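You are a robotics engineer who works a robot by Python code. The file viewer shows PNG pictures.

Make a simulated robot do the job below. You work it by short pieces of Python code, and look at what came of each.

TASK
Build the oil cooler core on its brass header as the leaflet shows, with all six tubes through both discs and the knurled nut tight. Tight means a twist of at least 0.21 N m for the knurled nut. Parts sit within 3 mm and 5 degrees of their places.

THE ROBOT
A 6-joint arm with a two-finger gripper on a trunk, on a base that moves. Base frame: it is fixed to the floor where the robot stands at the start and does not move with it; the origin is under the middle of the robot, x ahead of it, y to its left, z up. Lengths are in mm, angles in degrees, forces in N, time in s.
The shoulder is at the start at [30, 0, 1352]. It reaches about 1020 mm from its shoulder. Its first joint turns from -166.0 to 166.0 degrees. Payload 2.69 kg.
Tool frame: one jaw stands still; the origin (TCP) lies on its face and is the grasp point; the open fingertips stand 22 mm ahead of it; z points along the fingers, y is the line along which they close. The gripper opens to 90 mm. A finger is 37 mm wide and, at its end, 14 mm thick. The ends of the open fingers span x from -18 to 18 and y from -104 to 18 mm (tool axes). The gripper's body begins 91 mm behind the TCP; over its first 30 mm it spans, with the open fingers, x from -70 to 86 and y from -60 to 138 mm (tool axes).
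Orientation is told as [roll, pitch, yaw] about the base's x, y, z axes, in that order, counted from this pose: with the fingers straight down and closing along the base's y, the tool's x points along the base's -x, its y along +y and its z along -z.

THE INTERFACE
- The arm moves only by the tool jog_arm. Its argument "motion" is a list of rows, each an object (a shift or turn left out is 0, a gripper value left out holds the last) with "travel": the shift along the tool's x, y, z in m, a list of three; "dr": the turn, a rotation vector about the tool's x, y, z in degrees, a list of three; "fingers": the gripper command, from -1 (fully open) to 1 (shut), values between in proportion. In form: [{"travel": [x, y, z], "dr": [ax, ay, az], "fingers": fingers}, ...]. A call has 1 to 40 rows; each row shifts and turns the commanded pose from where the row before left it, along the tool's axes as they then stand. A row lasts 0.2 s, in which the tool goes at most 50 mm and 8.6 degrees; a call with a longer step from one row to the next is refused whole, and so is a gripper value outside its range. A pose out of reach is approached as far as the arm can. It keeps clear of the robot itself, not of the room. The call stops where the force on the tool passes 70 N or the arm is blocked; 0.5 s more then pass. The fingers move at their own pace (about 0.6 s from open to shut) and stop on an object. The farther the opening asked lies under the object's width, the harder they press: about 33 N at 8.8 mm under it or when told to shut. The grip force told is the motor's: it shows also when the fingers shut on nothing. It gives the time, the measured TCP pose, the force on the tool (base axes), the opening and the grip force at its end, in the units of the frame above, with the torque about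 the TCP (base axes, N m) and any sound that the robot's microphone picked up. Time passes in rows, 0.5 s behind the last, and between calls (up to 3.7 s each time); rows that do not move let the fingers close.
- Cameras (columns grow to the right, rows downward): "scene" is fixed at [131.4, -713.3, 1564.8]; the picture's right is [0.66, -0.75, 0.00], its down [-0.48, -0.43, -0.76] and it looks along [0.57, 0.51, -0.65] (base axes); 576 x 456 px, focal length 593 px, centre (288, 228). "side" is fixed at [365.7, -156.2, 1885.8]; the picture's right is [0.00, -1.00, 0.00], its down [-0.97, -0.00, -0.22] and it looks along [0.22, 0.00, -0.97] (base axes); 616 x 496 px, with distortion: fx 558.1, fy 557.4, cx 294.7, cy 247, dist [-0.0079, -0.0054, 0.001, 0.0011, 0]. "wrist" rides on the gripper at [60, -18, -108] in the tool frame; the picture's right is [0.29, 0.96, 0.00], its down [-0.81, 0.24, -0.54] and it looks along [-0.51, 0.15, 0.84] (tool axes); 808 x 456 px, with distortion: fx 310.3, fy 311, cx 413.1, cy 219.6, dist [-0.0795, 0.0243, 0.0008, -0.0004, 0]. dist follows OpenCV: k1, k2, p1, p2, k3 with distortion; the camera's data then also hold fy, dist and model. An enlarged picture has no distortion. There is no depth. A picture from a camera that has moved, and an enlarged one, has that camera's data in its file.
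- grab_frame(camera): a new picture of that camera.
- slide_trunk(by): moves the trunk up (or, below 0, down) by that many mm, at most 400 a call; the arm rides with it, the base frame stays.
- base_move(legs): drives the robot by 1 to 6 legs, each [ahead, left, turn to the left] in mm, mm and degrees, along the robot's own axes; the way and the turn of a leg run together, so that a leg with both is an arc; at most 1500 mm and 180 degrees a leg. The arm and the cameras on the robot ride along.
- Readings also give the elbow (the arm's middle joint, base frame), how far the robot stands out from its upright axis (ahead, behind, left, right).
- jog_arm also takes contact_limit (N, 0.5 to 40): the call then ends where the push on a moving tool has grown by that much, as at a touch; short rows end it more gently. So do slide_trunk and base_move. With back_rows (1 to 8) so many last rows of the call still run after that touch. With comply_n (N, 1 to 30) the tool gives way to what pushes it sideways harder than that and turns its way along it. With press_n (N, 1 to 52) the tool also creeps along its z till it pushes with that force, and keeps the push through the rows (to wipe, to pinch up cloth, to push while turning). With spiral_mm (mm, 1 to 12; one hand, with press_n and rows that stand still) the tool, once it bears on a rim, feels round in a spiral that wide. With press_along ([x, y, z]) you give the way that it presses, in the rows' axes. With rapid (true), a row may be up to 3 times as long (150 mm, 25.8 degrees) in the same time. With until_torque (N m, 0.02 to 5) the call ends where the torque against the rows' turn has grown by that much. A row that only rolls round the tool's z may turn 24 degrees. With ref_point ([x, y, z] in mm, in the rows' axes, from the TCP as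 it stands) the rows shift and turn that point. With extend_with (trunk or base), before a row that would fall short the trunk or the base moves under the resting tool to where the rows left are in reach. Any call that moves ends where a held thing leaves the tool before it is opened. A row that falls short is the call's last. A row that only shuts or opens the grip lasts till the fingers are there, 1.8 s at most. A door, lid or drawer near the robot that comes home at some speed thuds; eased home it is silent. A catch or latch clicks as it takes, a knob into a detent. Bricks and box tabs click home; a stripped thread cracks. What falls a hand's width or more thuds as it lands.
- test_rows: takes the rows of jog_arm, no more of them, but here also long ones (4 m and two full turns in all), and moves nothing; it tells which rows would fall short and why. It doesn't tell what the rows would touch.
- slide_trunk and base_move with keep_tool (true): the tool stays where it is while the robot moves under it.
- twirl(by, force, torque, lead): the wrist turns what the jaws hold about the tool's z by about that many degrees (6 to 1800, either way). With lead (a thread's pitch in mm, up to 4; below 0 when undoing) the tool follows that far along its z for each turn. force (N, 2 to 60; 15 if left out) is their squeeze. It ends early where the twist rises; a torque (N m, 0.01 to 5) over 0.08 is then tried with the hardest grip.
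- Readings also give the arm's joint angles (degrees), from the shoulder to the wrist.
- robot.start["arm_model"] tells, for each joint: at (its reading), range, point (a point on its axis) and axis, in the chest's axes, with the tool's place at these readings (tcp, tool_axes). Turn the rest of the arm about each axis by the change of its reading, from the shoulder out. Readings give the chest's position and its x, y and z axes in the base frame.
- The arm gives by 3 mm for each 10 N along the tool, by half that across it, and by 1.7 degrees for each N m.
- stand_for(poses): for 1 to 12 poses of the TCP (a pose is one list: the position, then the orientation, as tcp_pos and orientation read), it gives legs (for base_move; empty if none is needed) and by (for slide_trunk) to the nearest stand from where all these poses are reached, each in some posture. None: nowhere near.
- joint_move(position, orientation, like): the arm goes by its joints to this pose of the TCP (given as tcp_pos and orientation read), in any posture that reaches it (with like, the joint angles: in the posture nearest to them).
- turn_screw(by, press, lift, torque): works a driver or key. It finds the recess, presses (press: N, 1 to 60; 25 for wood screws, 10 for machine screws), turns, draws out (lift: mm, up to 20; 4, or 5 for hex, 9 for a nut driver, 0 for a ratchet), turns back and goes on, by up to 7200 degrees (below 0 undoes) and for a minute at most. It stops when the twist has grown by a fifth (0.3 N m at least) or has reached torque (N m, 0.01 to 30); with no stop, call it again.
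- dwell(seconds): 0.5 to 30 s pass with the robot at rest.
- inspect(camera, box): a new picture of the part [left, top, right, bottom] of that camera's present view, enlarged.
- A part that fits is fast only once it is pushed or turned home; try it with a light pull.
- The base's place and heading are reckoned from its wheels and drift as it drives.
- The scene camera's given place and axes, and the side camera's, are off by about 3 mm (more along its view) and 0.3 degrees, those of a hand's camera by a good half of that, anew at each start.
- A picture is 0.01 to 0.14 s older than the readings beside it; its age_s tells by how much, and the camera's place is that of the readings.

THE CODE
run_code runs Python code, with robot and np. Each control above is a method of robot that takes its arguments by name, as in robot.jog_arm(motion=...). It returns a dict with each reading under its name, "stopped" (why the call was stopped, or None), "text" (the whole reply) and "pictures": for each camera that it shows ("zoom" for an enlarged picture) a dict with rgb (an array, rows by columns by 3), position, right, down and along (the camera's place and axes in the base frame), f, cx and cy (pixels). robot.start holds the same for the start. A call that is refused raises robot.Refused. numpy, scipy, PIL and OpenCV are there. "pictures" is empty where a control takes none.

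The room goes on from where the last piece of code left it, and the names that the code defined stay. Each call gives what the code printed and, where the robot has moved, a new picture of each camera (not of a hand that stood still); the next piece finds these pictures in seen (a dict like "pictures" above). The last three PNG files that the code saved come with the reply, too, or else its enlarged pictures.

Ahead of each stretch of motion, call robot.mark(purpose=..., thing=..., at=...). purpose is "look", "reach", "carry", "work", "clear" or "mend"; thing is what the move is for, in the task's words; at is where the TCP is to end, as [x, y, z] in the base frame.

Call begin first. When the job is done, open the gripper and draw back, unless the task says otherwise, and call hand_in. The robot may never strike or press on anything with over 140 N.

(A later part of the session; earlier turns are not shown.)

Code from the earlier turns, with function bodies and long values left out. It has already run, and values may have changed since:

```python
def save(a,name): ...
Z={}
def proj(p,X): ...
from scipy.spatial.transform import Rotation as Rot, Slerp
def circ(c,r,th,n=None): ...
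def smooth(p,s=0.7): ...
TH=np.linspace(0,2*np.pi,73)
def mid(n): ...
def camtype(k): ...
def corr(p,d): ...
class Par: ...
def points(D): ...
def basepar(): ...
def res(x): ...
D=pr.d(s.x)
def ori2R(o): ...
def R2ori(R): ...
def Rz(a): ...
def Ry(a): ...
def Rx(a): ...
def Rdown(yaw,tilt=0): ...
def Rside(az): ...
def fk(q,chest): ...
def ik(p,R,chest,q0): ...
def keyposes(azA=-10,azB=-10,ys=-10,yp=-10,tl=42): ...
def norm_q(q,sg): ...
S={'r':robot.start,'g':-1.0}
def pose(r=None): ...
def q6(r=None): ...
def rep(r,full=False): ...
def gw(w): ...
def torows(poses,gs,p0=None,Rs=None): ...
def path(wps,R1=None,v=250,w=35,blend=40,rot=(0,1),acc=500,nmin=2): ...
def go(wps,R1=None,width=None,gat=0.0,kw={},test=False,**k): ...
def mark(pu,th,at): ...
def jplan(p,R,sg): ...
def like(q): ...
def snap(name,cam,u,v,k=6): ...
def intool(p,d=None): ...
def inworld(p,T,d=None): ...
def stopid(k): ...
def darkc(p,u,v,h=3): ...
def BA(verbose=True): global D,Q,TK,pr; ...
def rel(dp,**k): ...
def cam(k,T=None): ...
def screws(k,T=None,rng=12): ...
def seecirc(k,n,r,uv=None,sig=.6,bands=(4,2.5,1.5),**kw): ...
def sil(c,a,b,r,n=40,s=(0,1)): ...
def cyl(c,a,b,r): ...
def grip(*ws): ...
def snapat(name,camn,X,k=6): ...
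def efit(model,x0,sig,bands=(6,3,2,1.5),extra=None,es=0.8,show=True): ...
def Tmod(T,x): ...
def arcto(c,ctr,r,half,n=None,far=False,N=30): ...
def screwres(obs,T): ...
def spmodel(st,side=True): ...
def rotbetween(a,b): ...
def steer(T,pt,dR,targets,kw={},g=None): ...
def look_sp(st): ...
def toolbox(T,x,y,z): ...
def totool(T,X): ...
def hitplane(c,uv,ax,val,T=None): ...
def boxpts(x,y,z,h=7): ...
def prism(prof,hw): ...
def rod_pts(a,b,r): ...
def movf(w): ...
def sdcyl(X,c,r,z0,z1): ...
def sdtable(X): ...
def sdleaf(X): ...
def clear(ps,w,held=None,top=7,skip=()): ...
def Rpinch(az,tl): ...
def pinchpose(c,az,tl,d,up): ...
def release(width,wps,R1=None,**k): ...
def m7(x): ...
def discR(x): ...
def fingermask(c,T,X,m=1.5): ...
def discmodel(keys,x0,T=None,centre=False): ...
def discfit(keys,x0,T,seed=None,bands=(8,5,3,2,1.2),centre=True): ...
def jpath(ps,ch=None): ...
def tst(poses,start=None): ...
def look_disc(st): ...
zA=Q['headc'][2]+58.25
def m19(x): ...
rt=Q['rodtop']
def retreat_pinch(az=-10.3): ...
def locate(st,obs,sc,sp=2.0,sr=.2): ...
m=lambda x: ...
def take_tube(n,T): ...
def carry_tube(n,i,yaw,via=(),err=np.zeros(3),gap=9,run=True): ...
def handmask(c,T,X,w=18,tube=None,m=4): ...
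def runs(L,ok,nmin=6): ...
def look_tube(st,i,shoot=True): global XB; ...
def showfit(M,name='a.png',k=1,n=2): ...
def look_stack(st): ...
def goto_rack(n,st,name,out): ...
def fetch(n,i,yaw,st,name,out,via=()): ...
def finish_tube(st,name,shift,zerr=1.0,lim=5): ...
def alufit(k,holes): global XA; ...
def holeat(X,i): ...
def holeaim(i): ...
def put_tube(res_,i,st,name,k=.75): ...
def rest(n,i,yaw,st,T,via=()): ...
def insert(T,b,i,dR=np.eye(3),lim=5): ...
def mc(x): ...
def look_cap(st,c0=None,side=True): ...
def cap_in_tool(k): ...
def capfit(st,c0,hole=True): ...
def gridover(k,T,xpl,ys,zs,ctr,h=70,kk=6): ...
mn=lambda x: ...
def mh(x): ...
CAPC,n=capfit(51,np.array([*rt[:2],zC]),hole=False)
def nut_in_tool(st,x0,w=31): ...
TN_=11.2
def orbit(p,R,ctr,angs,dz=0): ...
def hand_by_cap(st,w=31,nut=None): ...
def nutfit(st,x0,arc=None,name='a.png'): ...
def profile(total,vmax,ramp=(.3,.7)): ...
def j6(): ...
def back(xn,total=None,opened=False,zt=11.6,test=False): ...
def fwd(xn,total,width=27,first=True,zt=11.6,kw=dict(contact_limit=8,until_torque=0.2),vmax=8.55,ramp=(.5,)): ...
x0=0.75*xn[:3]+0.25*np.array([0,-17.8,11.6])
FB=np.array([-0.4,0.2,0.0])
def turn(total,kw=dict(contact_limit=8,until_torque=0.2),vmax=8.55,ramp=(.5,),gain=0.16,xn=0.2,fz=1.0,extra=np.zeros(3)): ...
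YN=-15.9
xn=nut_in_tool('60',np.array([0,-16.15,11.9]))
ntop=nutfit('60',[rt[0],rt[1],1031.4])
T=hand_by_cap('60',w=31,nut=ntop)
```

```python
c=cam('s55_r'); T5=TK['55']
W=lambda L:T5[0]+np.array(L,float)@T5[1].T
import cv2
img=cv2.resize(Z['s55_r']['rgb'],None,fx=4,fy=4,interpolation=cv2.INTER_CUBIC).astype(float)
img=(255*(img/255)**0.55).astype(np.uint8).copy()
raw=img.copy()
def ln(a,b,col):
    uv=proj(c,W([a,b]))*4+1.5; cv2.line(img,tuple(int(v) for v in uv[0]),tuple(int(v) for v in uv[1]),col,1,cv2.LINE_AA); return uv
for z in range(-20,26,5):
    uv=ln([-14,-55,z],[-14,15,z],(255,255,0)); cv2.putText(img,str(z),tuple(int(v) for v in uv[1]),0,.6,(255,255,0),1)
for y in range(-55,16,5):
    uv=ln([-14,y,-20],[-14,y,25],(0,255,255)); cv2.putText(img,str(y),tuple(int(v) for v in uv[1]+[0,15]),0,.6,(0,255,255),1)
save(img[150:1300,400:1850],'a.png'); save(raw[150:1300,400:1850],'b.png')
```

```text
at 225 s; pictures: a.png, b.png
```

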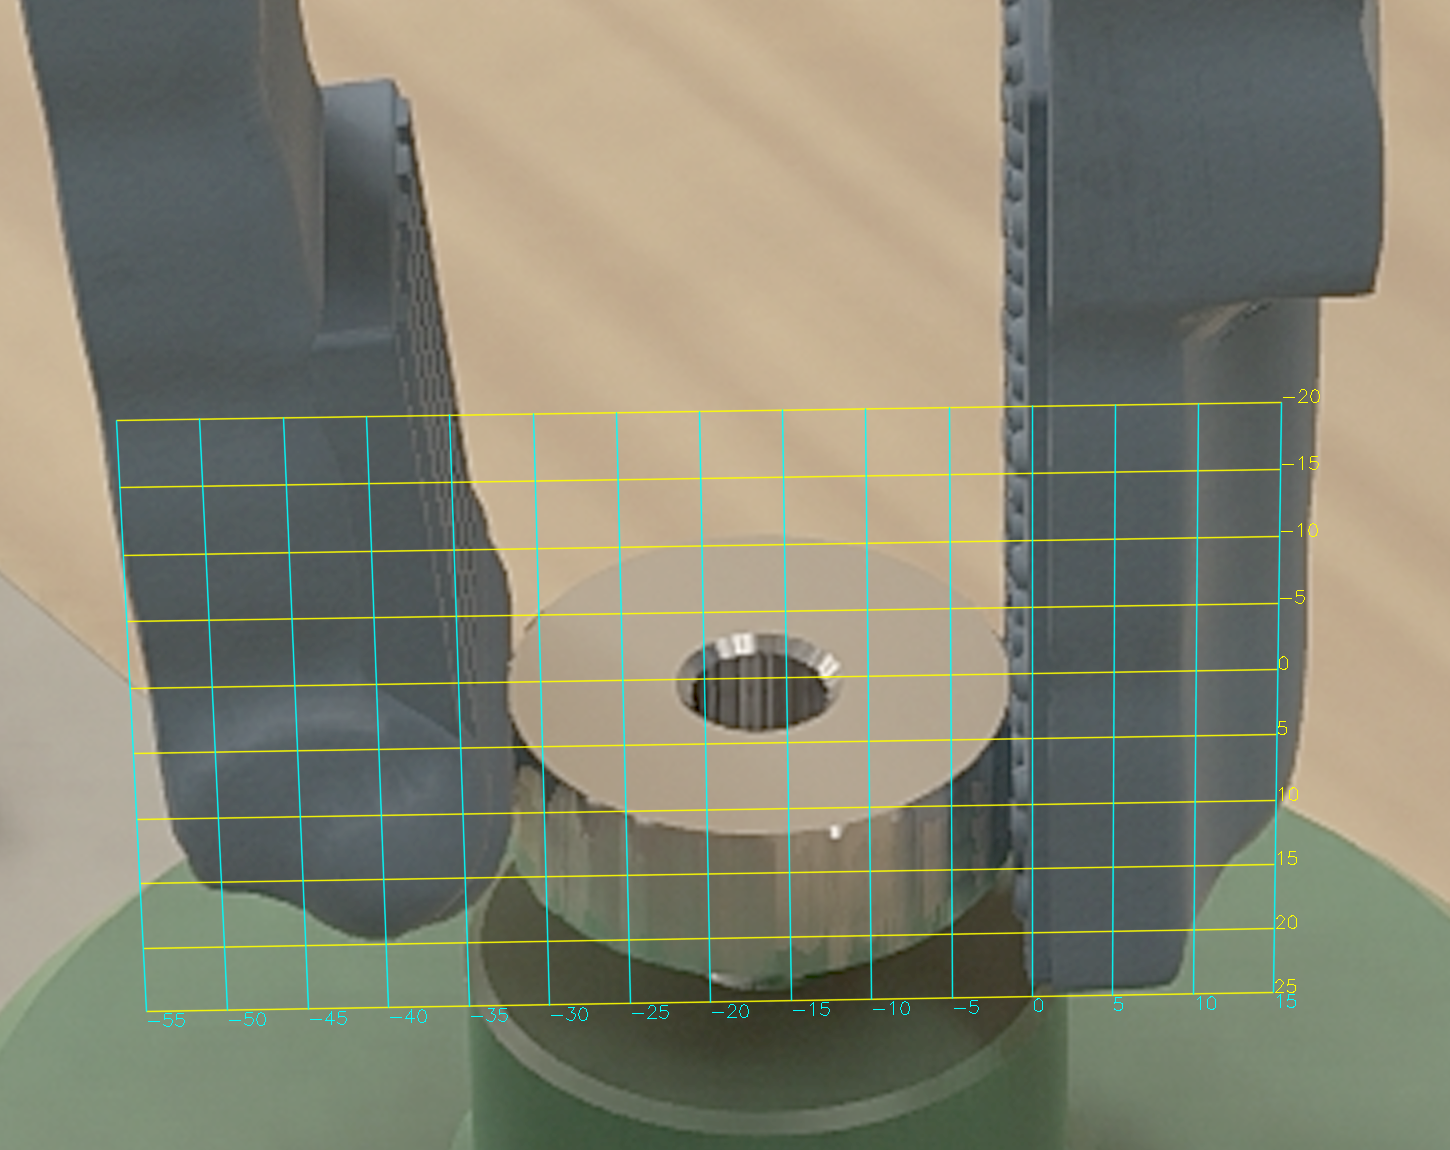

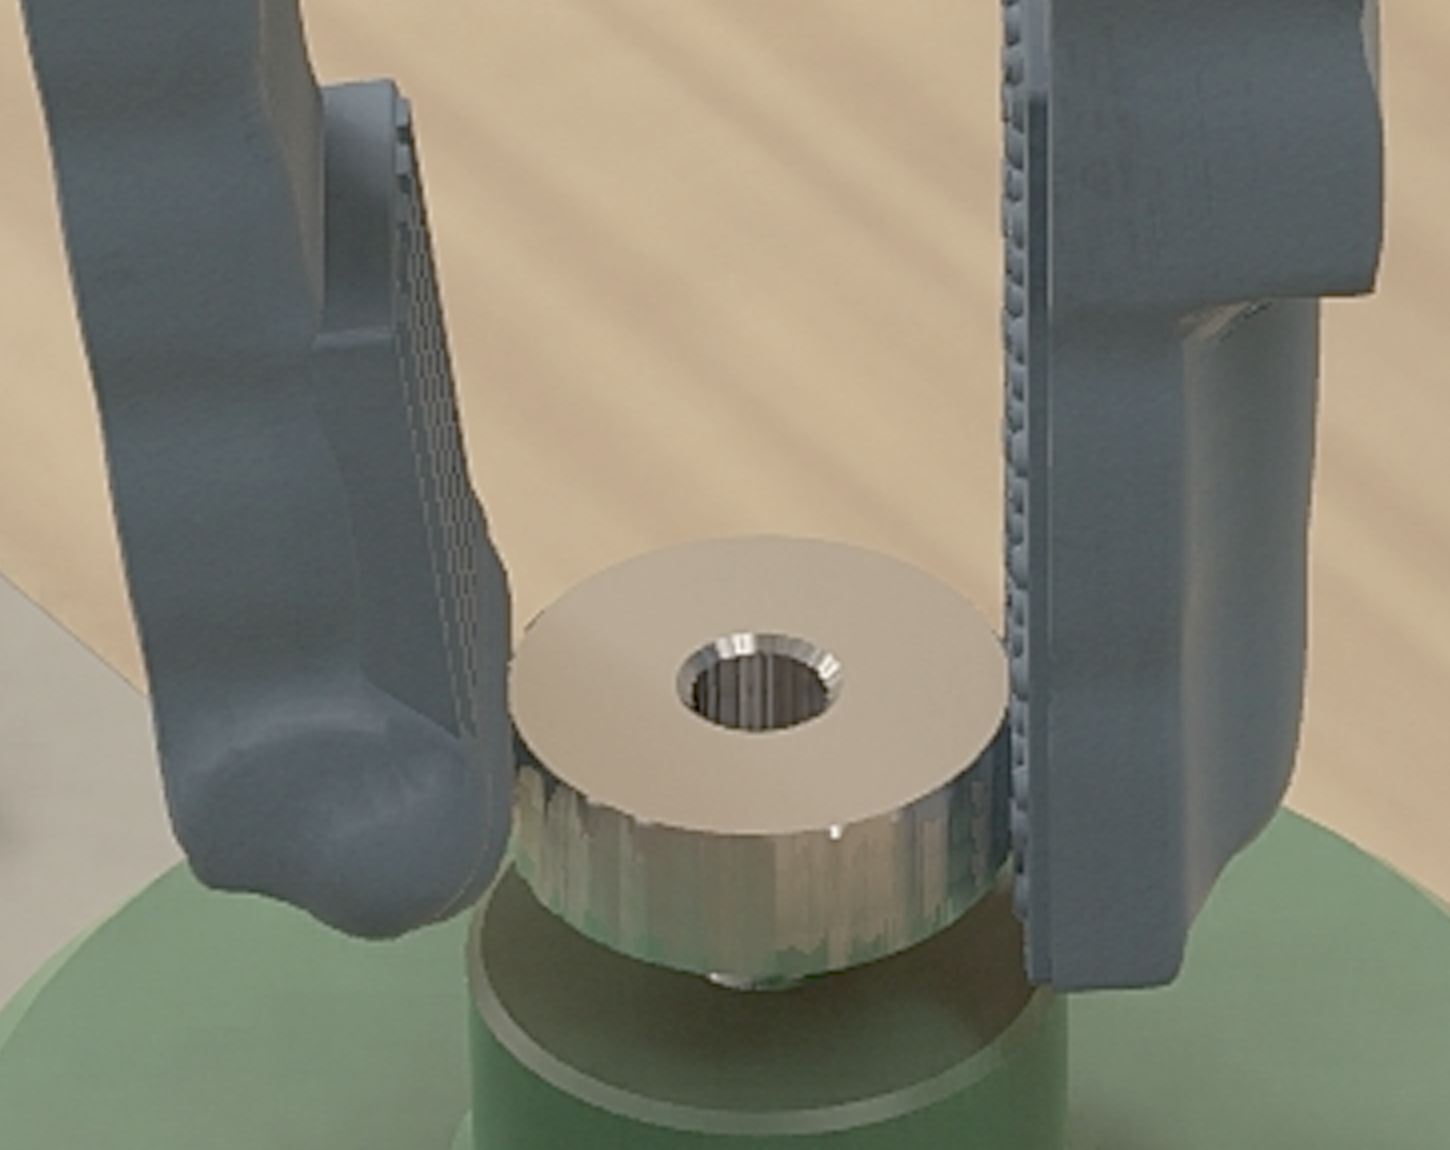

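```python
TH9=9.
def Rt(yaw,th=TH9): return Rdown(yaw)@Rot.from_rotvec(np.radians([-th,0,0])).as_matrix()
print(Rt(0), '\nmoving tip height rel. TCP',(Rt(0)@[0,-40,0])[2])
def NTT(zc,g=0,th=TH9):
    t=np.radians(th); return np.array([0,-(16.1+g)*np.cos(t),zc-(16.1+g)*np.sin(t)])
def nut_tool(st,x0,show=True):
    k='w%s_n'%st; snap(k,'wrist',385,170,2.6); c=intool(Z[k],D['wrist']); smooth(c)
    p,R=pose(); L=circ([0,0,0],15.62,TH[:-1])@R; L2=circ([0,0,0],5.1,TH[:-1:2])@R
    put=lambda L,x:x[:3]+L@Rot.from_rotvec(np.radians([x[3],x[4],0])).as_matrix().T
    m=lambda x:[(c,put(L,x)),(c,put(L2,x))]
    x=efit(m,np.r_[x0,0,0],[2,2,2,.4,.4],bands=(12,8,5,3,1.5),show=False)
    if show: showfit(m(x),'c.png')
    print('nut in tool',x,'off',x[:3]-x0); return x[:3]
p,R=pose(); top=p+R@xn[:3]; y0=S['r']['orientation'][2]
Rc=Rdown(y0); pc=top-Rc@np.array([0.1,-16,11.9])
ps=[(pc+[0,0,4],Rc),(pc+[0,0,7],Rc),(top-Rc@NTT(19,2,0),Rc)]; gs=[None,None,gw(46)]
A=profile(130-y0,21.); n=len(A)
for i,a in enumerate(A):
    f=min(1,a/A[-1]*1.15); th=TH9*f; Rn=Rt(y0+a,th)
    g={0:4,n-2:4,n-1:1.8}.get(i,5.3)
    ps.append((top-Rn@NTT(19+(11.5-19)*f,g,th),Rn)); gs.append(gw(46) if i<n-1 else gw(40))
rows=torows(ps,gs,pc,Rc); print(robot.test_rows(motion=rows)['text']); clear(ps,46)
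full=[(top-[0,0,8]-Rt(y)@NTT(12.8,0),Rt(y)) for y in np.arange(130,-185,-10)]
clear(full,31,top=12,skip=('cap','brass','rod'))
print(robot.test_rows(motion=torows(ps[::4]+[ps[-1]]+full,[None]*40,pc,Rc))['text'])
```

```text
[[-1.    0.    0.  ]
 [ 0.    0.99  0.16]
 [ 0.    0.16 -0.99]] 
moving tip height rel. TCP -6.2573786016092345
every row is in reach
16 rows; [(7.9, ('mov', 'knob'), 13), (9.7, ('fix', 'knob'), 15), (10.4, ('fix', 'rod'), 0), (18.4, ('mov', 'rod'), 12), (23.5, ('mov', 'cap'), 15), (29.7, ('fix', 'cap'), 13), (43.5, ('mov', 'brass'), 15)]
32 rows; [(-0.5, ('mov', 'knob'), 31), (2.9, ('fix', 'knob'), 31), (50.2, ('mov', 'sp_lo'), 11), (53.5, ('fix', 'sp_lo'), 27), (102.1, ('mov', 'alu'), 31), (106.5, ('fix', 'alu'), 31), (106.8, ('box', 'knob'), 0), (108.9, ('servo', 'knob'), 5), (114.8, ('cam', 'knob'), 3), (135.8, ('beige', 'knob'), 27), (142.4, ('beige', 'leaf'), 20), (143.0, ('wrist', 'knob'), 6)]
every row is in reach
at 225 s; pictures: scene, wrist, side
```

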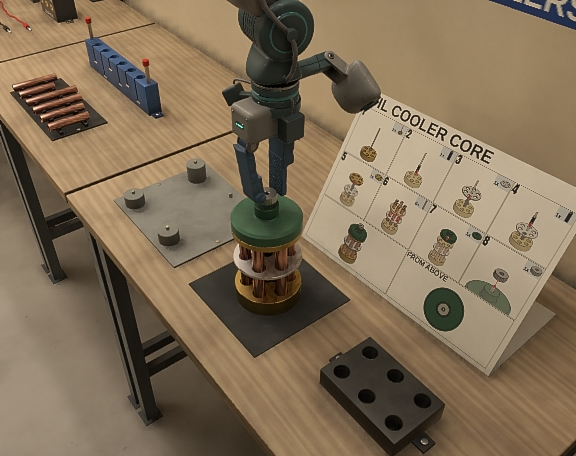

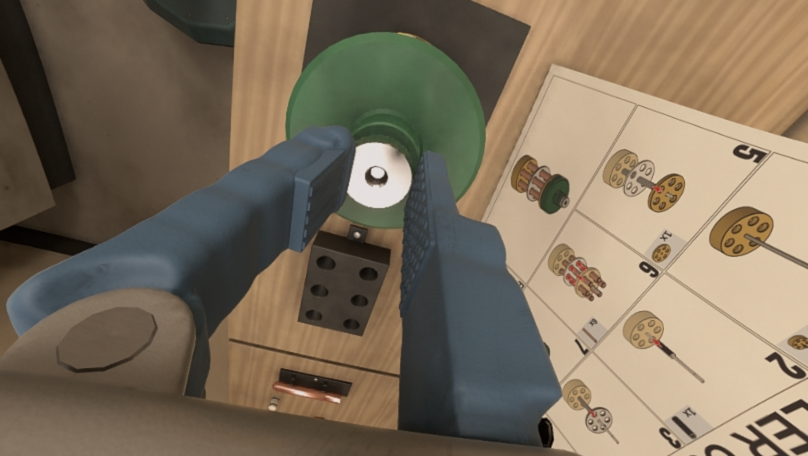

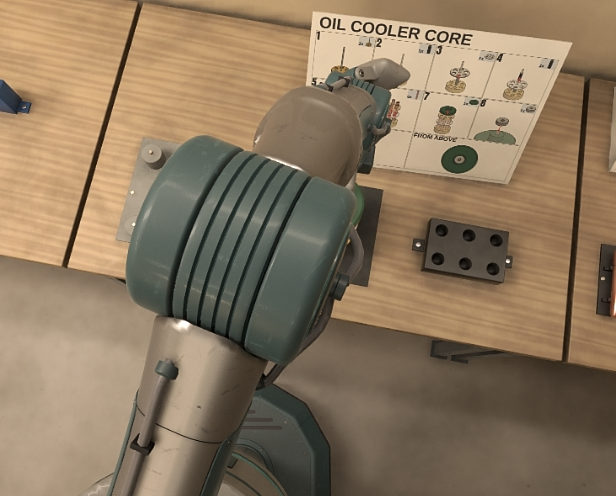

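```python
mark('mend','knurled nut',ps[-1][0])
r=rep(robot.jog_arm(motion=rows,rapid=True)); print(r['joint angles'])
xn=nut_tool('61',NTT(11.5,1.8))
snapat('s61_r','scene',rt,6); save(Z['s61_r']['rgb'],'a.png')
p,R=pose(); print('up in tool',np.degrees(R.T@[0,0,1]))
```

```text
t 228.8 tcp [632.5, -229.8, 1043.5] ori [8.5, -0.6, 130.4] F [-0.3, -0.1, 0.0] T [-0.01, -0.03, -0.03] w 39.2 g 0.1 stop None {"joints allow a turn about the tool's z of": [310.0, -30.0]}
[20.8, 51.5, 0.0, 95.4, -11.7, 38.0, -141.7]
nut in tool [ -0.23 -18.13   9.01   0.16  -0.17] off [-0.23 -0.45  0.31]
up in tool [ -0.6    8.47 -56.66]
at 229 s; pictures: scene, wrist, side, c.png, a.png
```

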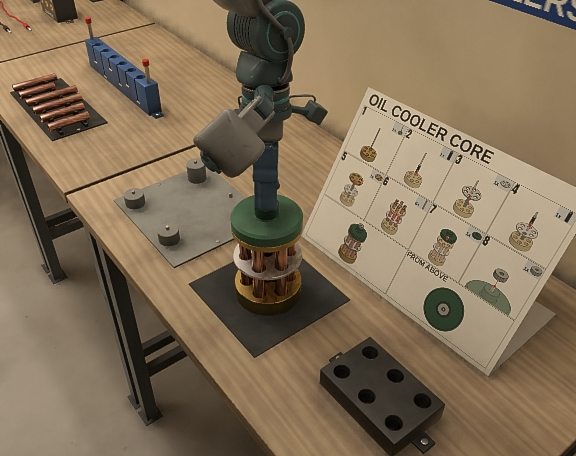

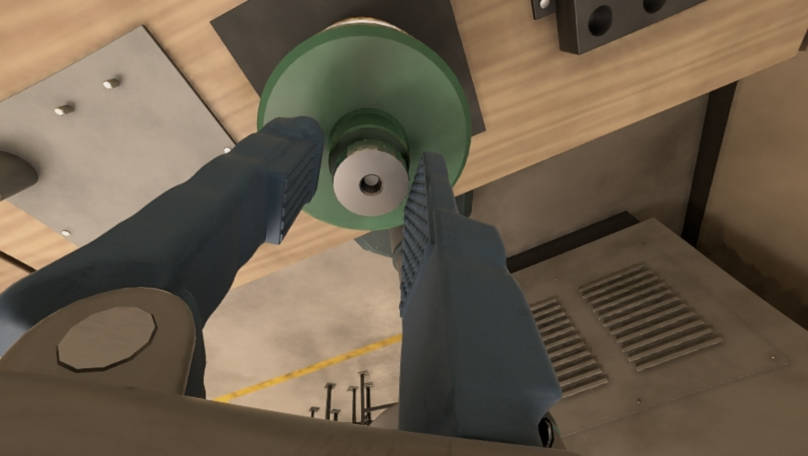

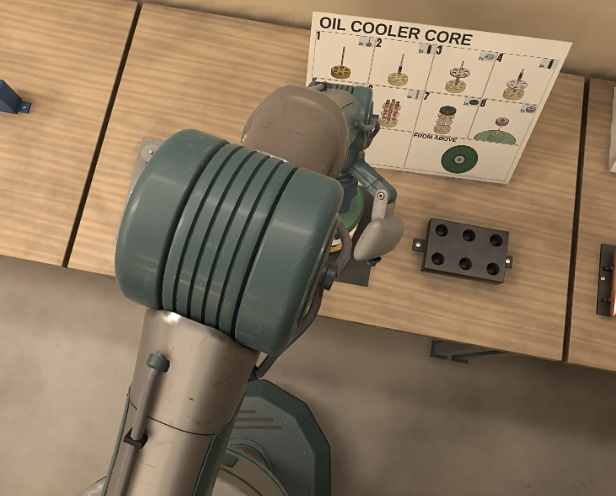

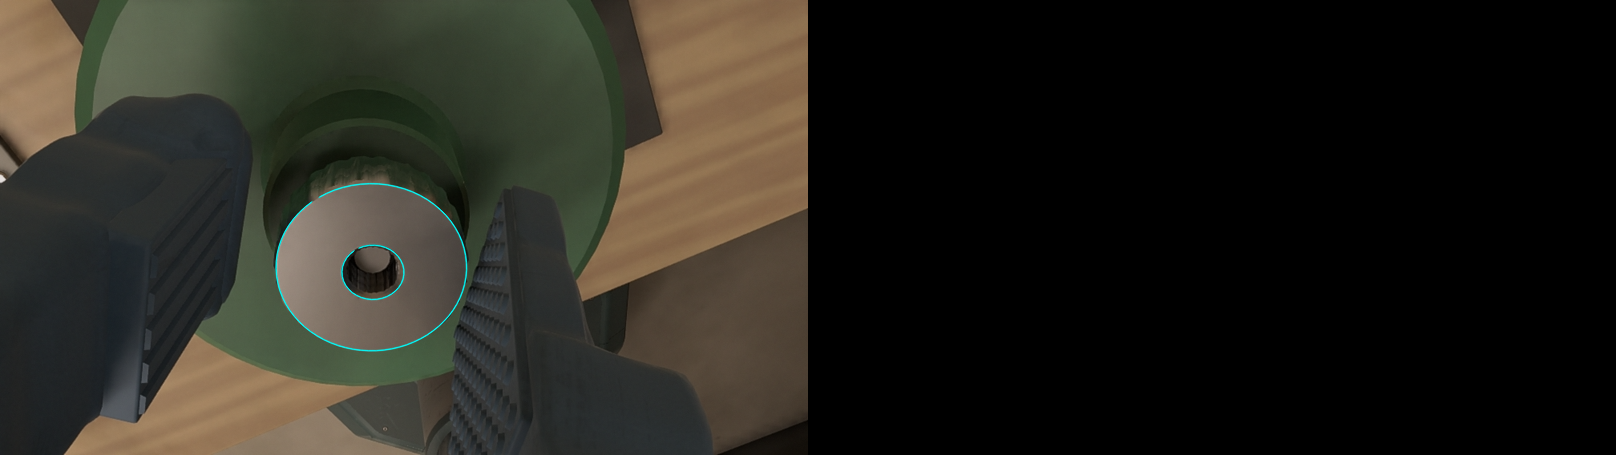

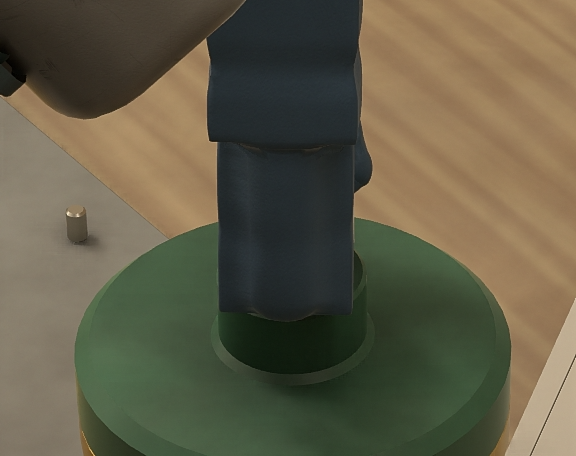

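```python
def take(xn,zc,width=27):
    p,R=pose(); top=p+R@xn; q=top-R@NTT(zc,-0.1)
    mark('reach','knurled nut',q)
    return rep(robot.jog_arm(motion=torows([(q,R),(q,R)],[gw(35),gw(width)])))
def turn(total,zc,kw=dict(contact_limit=8,until_torque=0.2),vmax=8.55,ramp=(.5,),gain=0.16,fz=2.5,x=0.):
    p,R=pose(); F=np.array(S['r']['ft_force'])-FB
    d=np.clip(np.array([gain*F[0],gain*F[1],0.35*(F[2]-fz)]),-1.5,1.5)
    p=p+d; top=p+R@(NTT(zc,-0.2)+[x,0,0])
    ps=orbit(p,R,top,profile(total,vmax,ramp),1.25)
    mark('work','knurled nut',ps[-1][0])
    return rep(robot.jog_arm(motion=torows(ps,[None]*len(ps)),**kw))
r=take(xn,11.5)
xg=nut_tool('62',NTT(11.5))
if 29<r['gripper_width']<33 and np.linalg.norm(r['ft_force'])<8:
    r=turn(266,11.5,x=xg[0]); print(r['joint angles'])
    xn=nut_tool('63',NTT(11.5))
    snapat('s63_r','scene',rt,6); ntop=nutfit('63',[rt[0],rt[1],1030.8]); print(ntop-rt)
```

```text
t 229.7 tcp [634.5, -226.5, 1043.7] ori [8.5, -0.2, 130.6] F [-1.0, 0.8, -0.8] T [0.02, 0.04, -0.01] w 31.2 g 15.3 stop None {"joints allow a turn about the tool's z of": [310.0, -30.0]}
nut in tool [  0.35 -16.16   9.86   0.14   0.07] off [ 0.35 -0.26  0.88]
t 236.7 tcp [654.8, -228.6, 1041.9] ori [8.3, 0.0, -135.7] F [0.6, 0.2, 3.4] T [-0.04, -0.02, 0.04] w 31.7 g 15.8 stop None {"joints allow a turn about the tool's z of": [50.0, -290.0]}
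[21.5, 49.1, 0.0, 101.6, -9.4, 21.8, 122.6]
nut in tool [  0.41 -16.14   9.52  -0.13   0.33] off [ 0.41 -0.24  0.54]
curves [(26, 0.01), (25, -0.13), (34, 0.09)]
x [ 645.88 -218.33 1030.72] sd [0.15 0.14 0.15]
[ 0.04 -0.03  4.62]
at 237 s; pictures: scene, wrist, side, c.png, a.png
```

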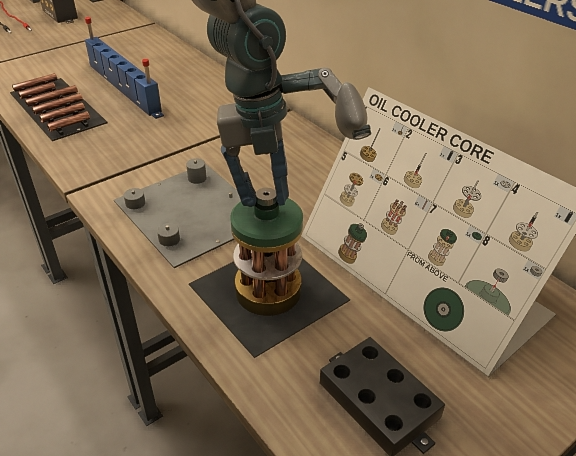

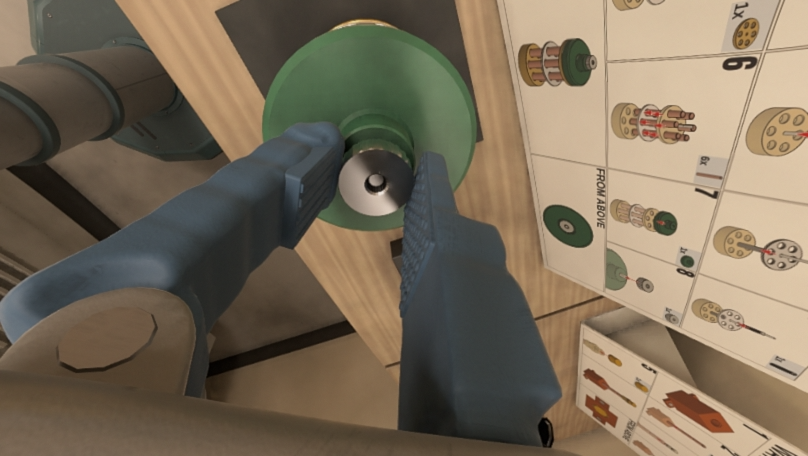

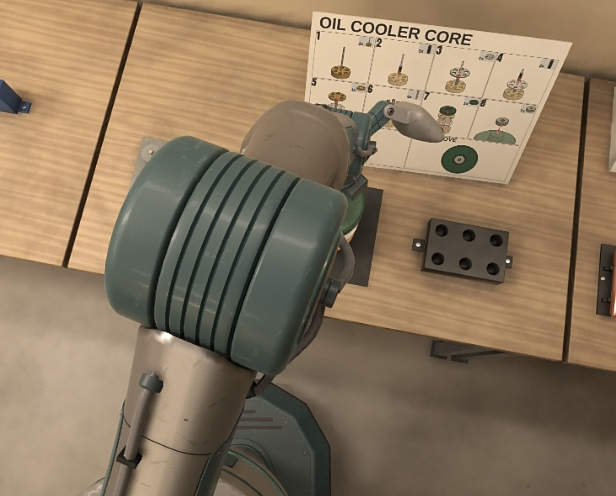

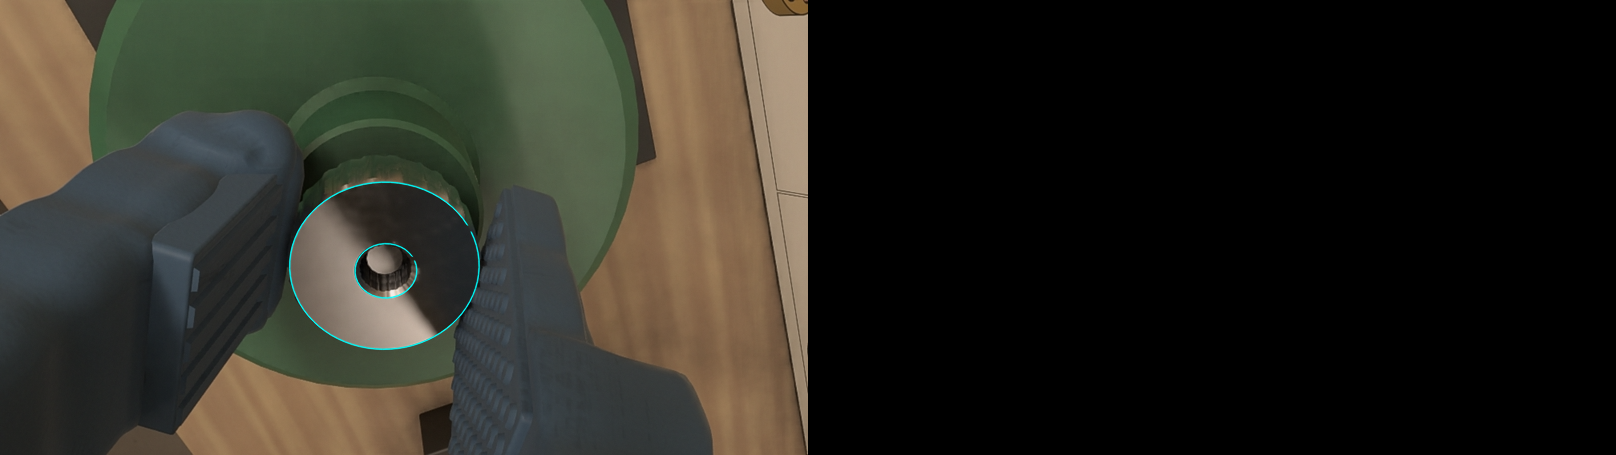

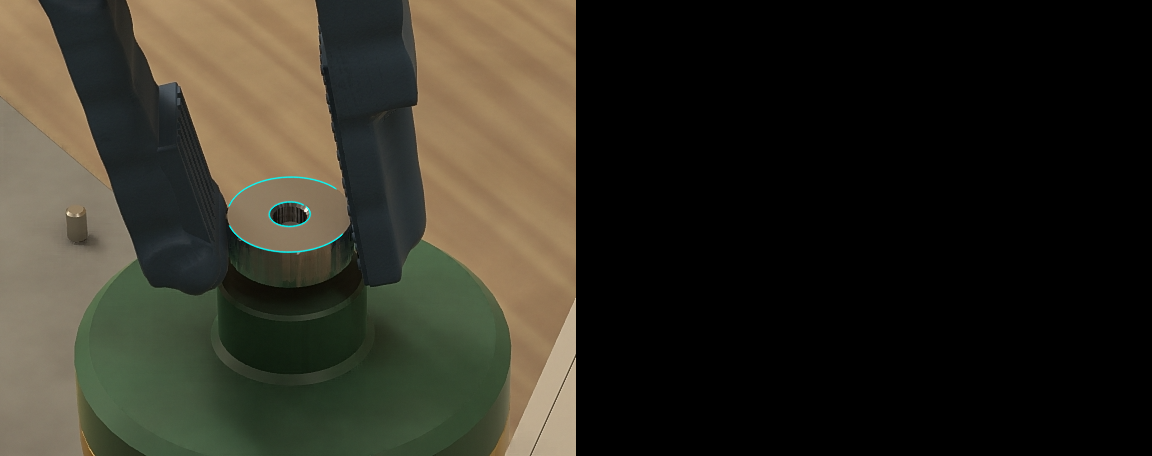

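```python
def back(xn,zc,yaw1=144):
    p,R=pose(); F=np.array(S['r']['ft_force'])-FB
    d=np.clip(np.array([.12*F[0],.12*F[1],.42*F[2]]),-2.5,2.5); p=p+d; top=p+R@xn
    y0=S['r']['orientation'][2]; y0=y0-360 if y0>160 else y0
    A=profile(yaw1-y0,22.5); n=len(A)
    ps=[(p,R),(p,R)]; gs=[gw(37),gw(45)]
    for i,a in enumerate(A):
        Rn=Rz(a)@R; g={0:4,n-2:4,n-1:1.6}.get(i,5.3)
        ps.append((top-Rn@NTT(zc+(1.5 if i<n-1 else .3),g),Rn)); gs.append(gw(45) if i<n-1 else gw(40))
    mark('reach','knurled nut',ps[-1][0])
    return rep(robot.jog_arm(motion=torows(ps,gs),rapid=True))
SID=[63]
def sid(): SID[0]+=1; return str(SID[0])
def cycle(zc,total=314):
    global xn,ntop
    r=back(xn,zc)
    if r['stopped'] or np.linalg.norm(r['ft_force'])>3: return False
    xn=nut_tool(sid(),NTT(zc+.3,1.6),False)
    if np.abs(xn-NTT(zc+.3,1.6)).max()>2.5: return False
    r=take(xn,zc); xn=nut_tool(sid(),NTT(zc),False)
    if not(30<r['gripper_width']<33 and np.linalg.norm(r['ft_force'])<8): return False
    r=turn(total,zc,x=xn[0]); st=sid(); xn=nut_tool(st,NTT(zc))
    snapat('s%s_r'%st,'scene',rt,6); ntop=nutfit(st,[rt[0],rt[1],ntop[2]-1.25*total/360]); print('nut top',ntop-rt,'gap',ntop[2]-TN_-CAPC[2],'j6',j6())
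    return r['stopped'] is None and np.linalg.norm(r['ft_force'])<8 and np.abs(xn-NTT(zc)).max()<2.5
for i in range(2):
    if not cycle(11.3): print('halt'); break
```

```text
t 240.8 tcp [634.2, -230.5, 1042.4] ori [8.7, 0.1, 144.4] F [-0.9, -0.7, 0.5] T [0.01, -0.04, -0.02] w 39.5 g 0.1 stop None {"joints allow a turn about the tool's z of": [320.0, -20.0]}
nut in tool [  1.45 -18.17   9.19   0.34  -0.  ] off [ 1.45 -0.69  0.36]
t 241.6 tcp [636.3, -229.9, 1040.6] ori [8.7, 0.0, 144.4] F [-2.2, 2.3, 2.2] T [0.01, 0.04, 0.01] w 30.9 g 12.7 stop None {"joints allow a turn about the tool's z of": [320.0, -20.0]}
nut in tool [  0.53 -15.85   8.78   0.14   0.04] off [ 0.53  0.05 -0.01]
t 249.0 tcp [658.4, -220.4, 1041.1] ori [8.4, -0.2, -102.7] F [-0.1, -2.3, 1.3] T [0.01, 0.12, 0.03] w 30.9 g 12.3 stop stopped in row 31: the force on the tool changed by as much as was asked; the commanded pose now lies on the row's line, as far along as the tool got {"joints allow a turn about the tool's z of": [90.0, -250.0], 'stopped in row 31': "the force on the tool changed by as much as was asked; the commanded pose now lies on the row's line, as far along as the tool got"}
nut in tool [  0.18 -15.82   8.61  -0.06   0.25] off [ 0.18  0.09 -0.17]
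curves [(8, -0.15), (16, -0.01), (34, 0.13)]
x [ 645.86 -218.32 1029.88] sd [0.15 0.14 0.16]
nut top [ 0.02 -0.02  3.78] gap 6.21537151703069 j6 76.7
halt
at 249 s; pictures: scene, wrist, side, c.png, a.png
```

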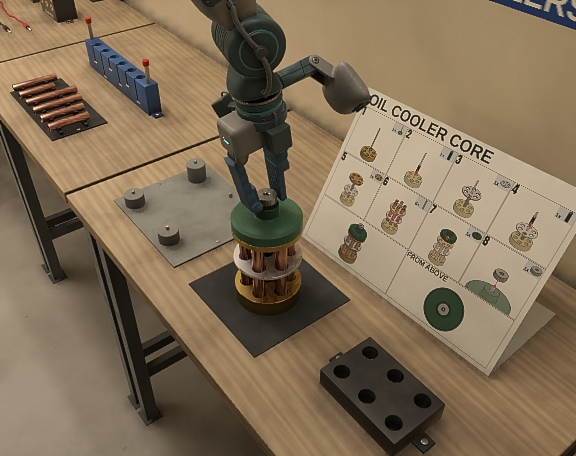

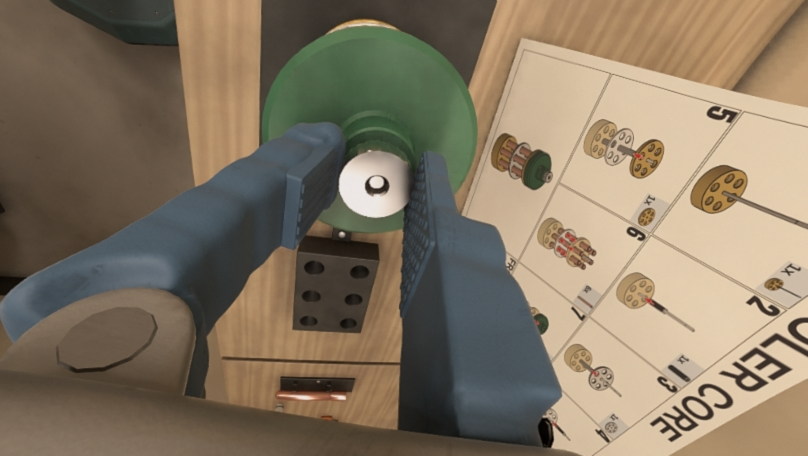

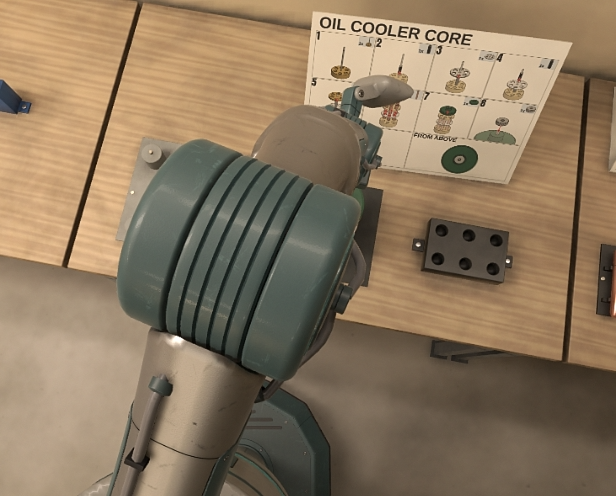

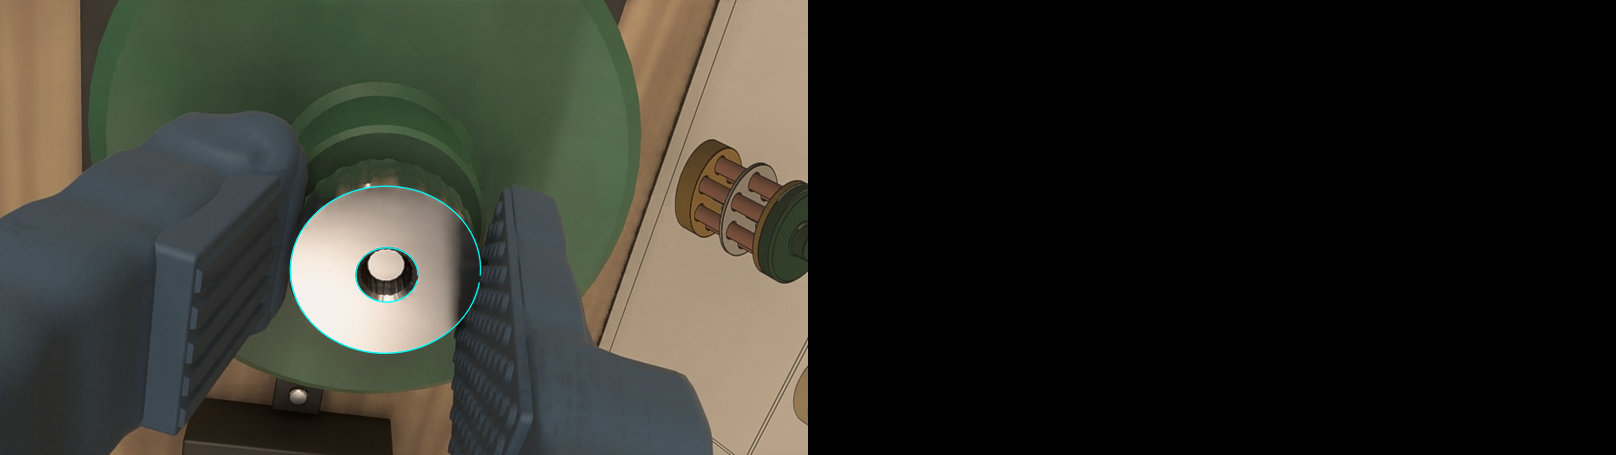

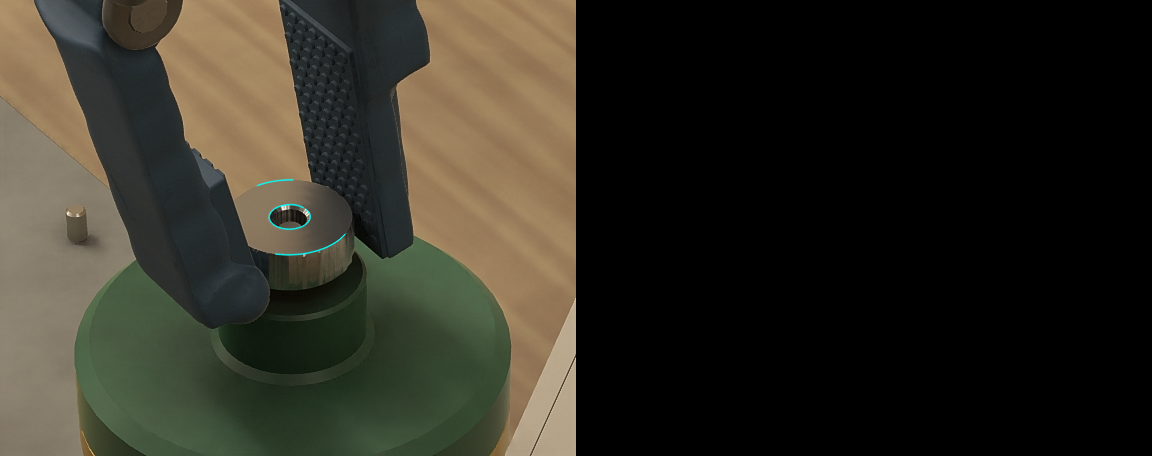

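```python
KW=dict(contact_limit=11,until_torque=0.25)
def yaw(): y=S['r']['orientation'][2]; return y-360 if y>160 else y
def after(zc,z0):
    global xn,ntop
    st=sid(); xn=nut_tool(st,NTT(zc))
    snapat('s%s_r'%st,'scene',rt,6); ntop=nutfit(st,[rt[0],rt[1],z0]); print('nut top',ntop-rt,'gap',round(ntop[2]-TN_-CAPC[2],2),'j6',j6())
    snapat('s%s_l'%st,'scene',[*rt[:2],zA-25],6); S['st']=st
    r=S['r']; return r['stopped'] is None and np.linalg.norm(r['ft_force'])<8 and np.abs(xn-NTT(zc)).max()<2.5
def cycle(zc,yend=-170,width=27,kw=KW):
    global xn,ntop
    r=back(xn,zc)
    if r['stopped'] or np.linalg.norm(r['ft_force'])>3: return False
    xn=nut_tool(sid(),NTT(zc+.3,1.6),False)
    if np.abs(xn-NTT(zc+.3,1.6)).max()>2.5: return False
    r=take(xn,zc,width); xn=nut_tool(sid(),NTT(zc),False)
    if not(30<r['gripper_width']<33 and np.linalg.norm(r['ft_force'])<8): return False
    y0=yaw(); r=turn(y0-yend,zc,x=xn[0]*.7,kw=kw)
    return after(zc,ntop[2]-1.25*(y0-yaw())/360)
y0=yaw(); r=turn(y0+170,11.3,x=.2,kw=KW)
if after(11.3,ntop[2]-.23): print(cycle(11.3))
ks=[k for k in Z if k.endswith('_l') and k[0]=='s']; print(ks)
a,b=Z[ks[-3]]['rgb'],Z[ks[-1]]['rgb']
save(np.hstack([a,b,np.clip(128+2*(a.astype(int)-b),0,255).astype(np.uint8)]),'b.png')
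```

```text
t 251.2 tcp [646.9, -231.9, 1039.8] ori [8.4, -0.1, -170.0] F [2.0, 0.5, 1.9] T [0.01, -0.03, -0.05] w 30.9 g 12.5 stop None {"joints allow a turn about the tool's z of": [10.0, -330.0]}
nut in tool [  0.05 -15.85   8.92   0.12   0.18] off [0.05 0.05 0.14]
curves [(12, 0.03), (25, -0.01)]
x [ 645.82 -218.28 1029.62] sd [0.15 0.15 0.16]
nut top [-0.02  0.02  3.52] gap 5.96 j6 163.9
t 255.8 tcp [636.5, -230.8, 1041.5] ori [8.7, -0.1, 144.2] F [-0.8, -0.7, 0.0] T [0.04, -0.02, 0.01] w 40.2 g 0.1 stop None {"joints allow a turn about the tool's z of": [320.0, -20.0]}
nut in tool [ -0.11 -17.52   9.04   0.34  -0.01] off [-0.11 -0.04  0.21]
t 256.5 tcp [636.2, -230.2, 1040.1] ori [8.7, -0.2, 144.1] F [-0.5, 1.4, -0.1] T [-0.04, 0.03, 0.0] w 31.7 g 15.8 stop None {"joints allow a turn about the tool's z of": [320.0, -20.0]}
nut in tool [  0.19 -16.15   8.4    0.18   0.05] off [ 0.19 -0.25 -0.38]
t 264.5 tcp [646.7, -232.4, 1039.2] ori [8.5, -0.1, -170.0] F [-0.9, 1.0, 1.3] T [-0.01, 0.02, 0.04] w 31.7 g 15.4 stop None {"joints allow a turn about the tool's z of": [0.0, -330.0]}
nut in tool [  0.37 -16.13   8.78   0.16   0.21] off [ 0.37 -0.23 -0.  ]
curves [(13, -0.09), (24, 0.08)]
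x [ 645.82 -218.28 1028.53] sd [0.15 0.15 0.16]
nut top [-0.02  0.02  2.43] gap 4.87 j6 164.0
True
['s29_l', 's30_l', 's33_l', 's34_l', 's37_l', 's40_l', 's41_l', 's43_l', 's44_l', 's46_l', 's67_l', 's70_l']
at 264 s; pictures: scene, wrist, side, c.png, a.png, b.png
```

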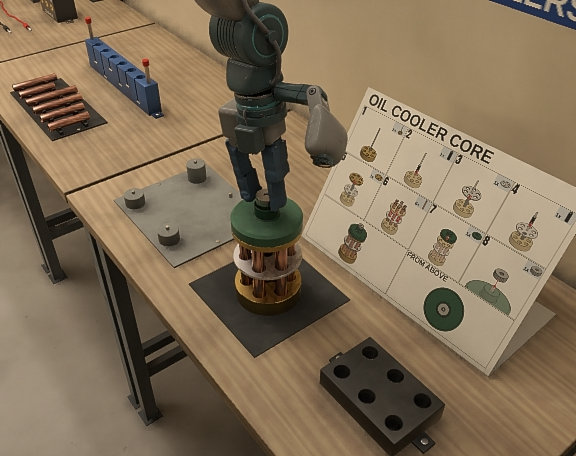

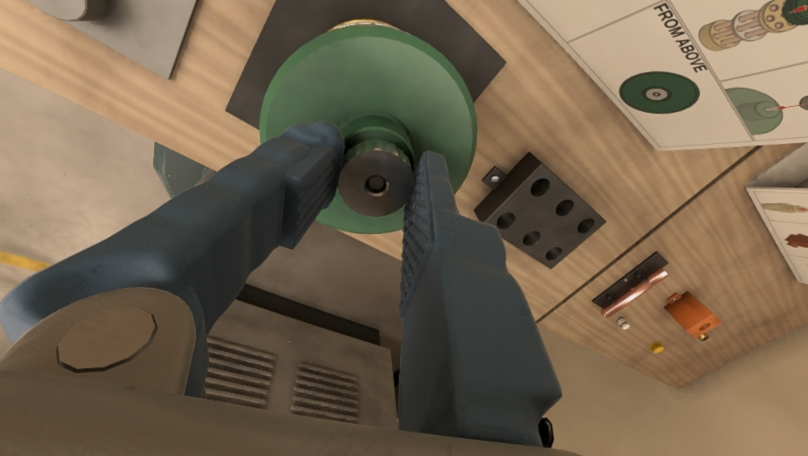

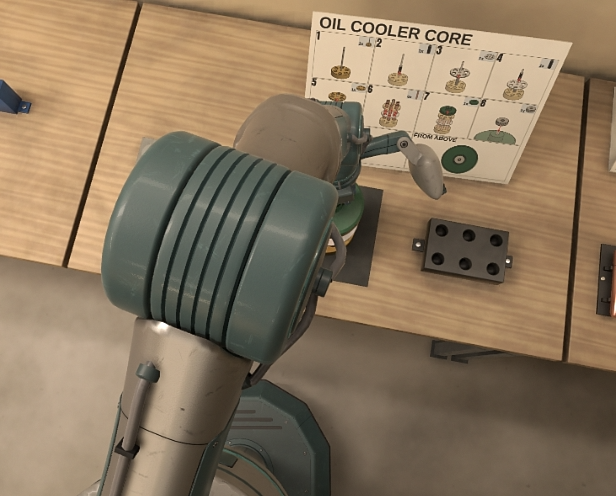

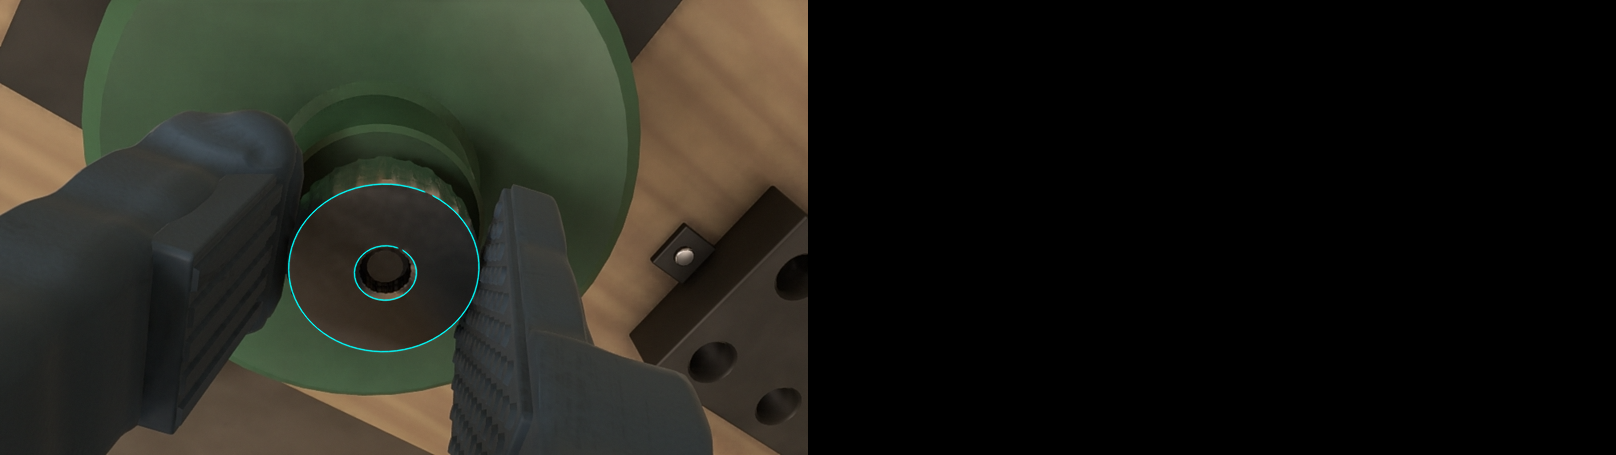

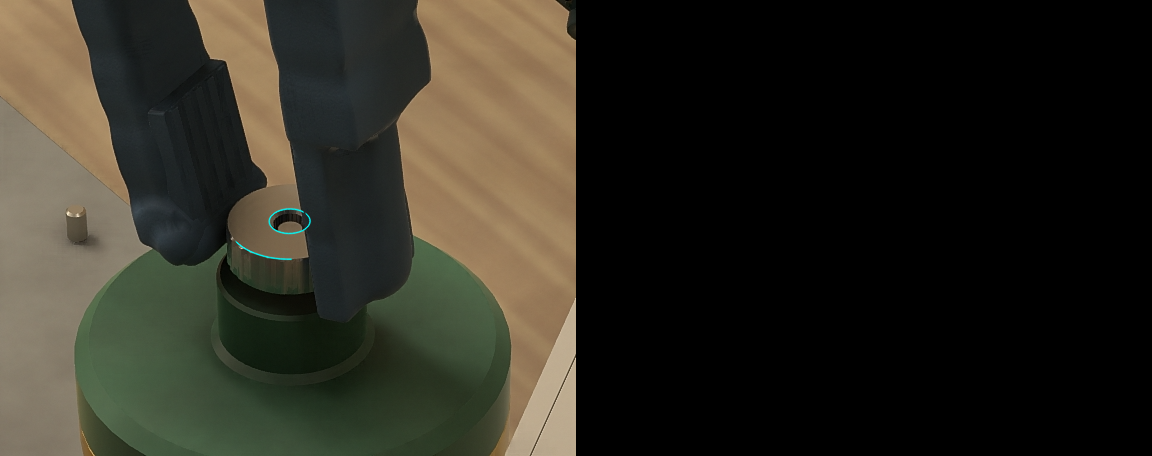

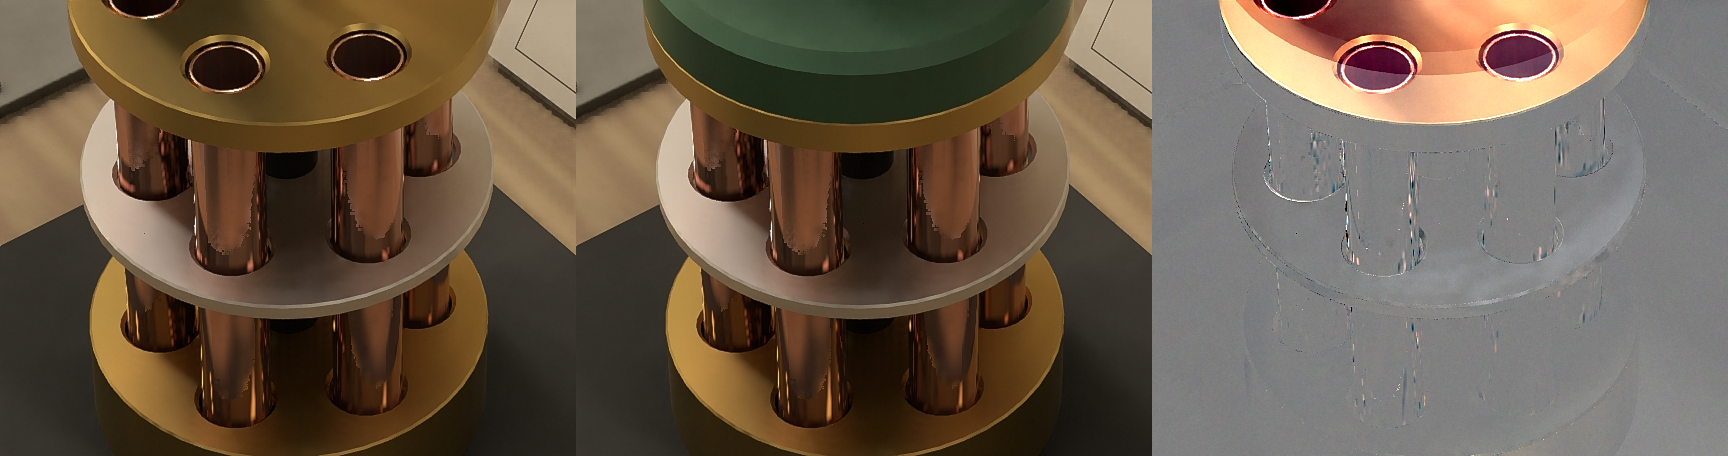

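```python
for zc in (11.5,11.7,12.1):
    if not cycle(zc): print('halt'); break
```

```text
t 269.2 tcp [636.2, -230.6, 1039.0] ori [8.5, 0.3, 144.0] F [0.4, 0.0, 0.5] T [-0.01, -0.04, 0.0] w 39.6 g 0.1 stop None {"joints allow a turn about the tool's z of": [320.0, -20.0]}
Traceback (most recent call last):
  File "code99", line 2, in <module>
    if not cycle(zc): print('halt'); break
           ~~~~~^^^^
  File "code98", line 13, in cycle
    xn=nut_tool(sid(),NTT(zc+.3,1.6),False)
  File "code94", line 7, in nut_tool
    k='w%s_n'%st; snap(k,'wrist',385,170,2.6); c=intool(Z[k],D['wrist']); smooth(c)
                  ~~~~^^^^^^^^^^^^^^^^^^^^^^^
  File "code13", line 4, in snap
    Z[name]=zc(cam,u,v,k); Z[name]['tool']=pose(); return Z[name]
            ~~^^^^^^^^^^^
TypeError: 'float' object is not callable
at 269 s; pictures: scene, wrist, side
```

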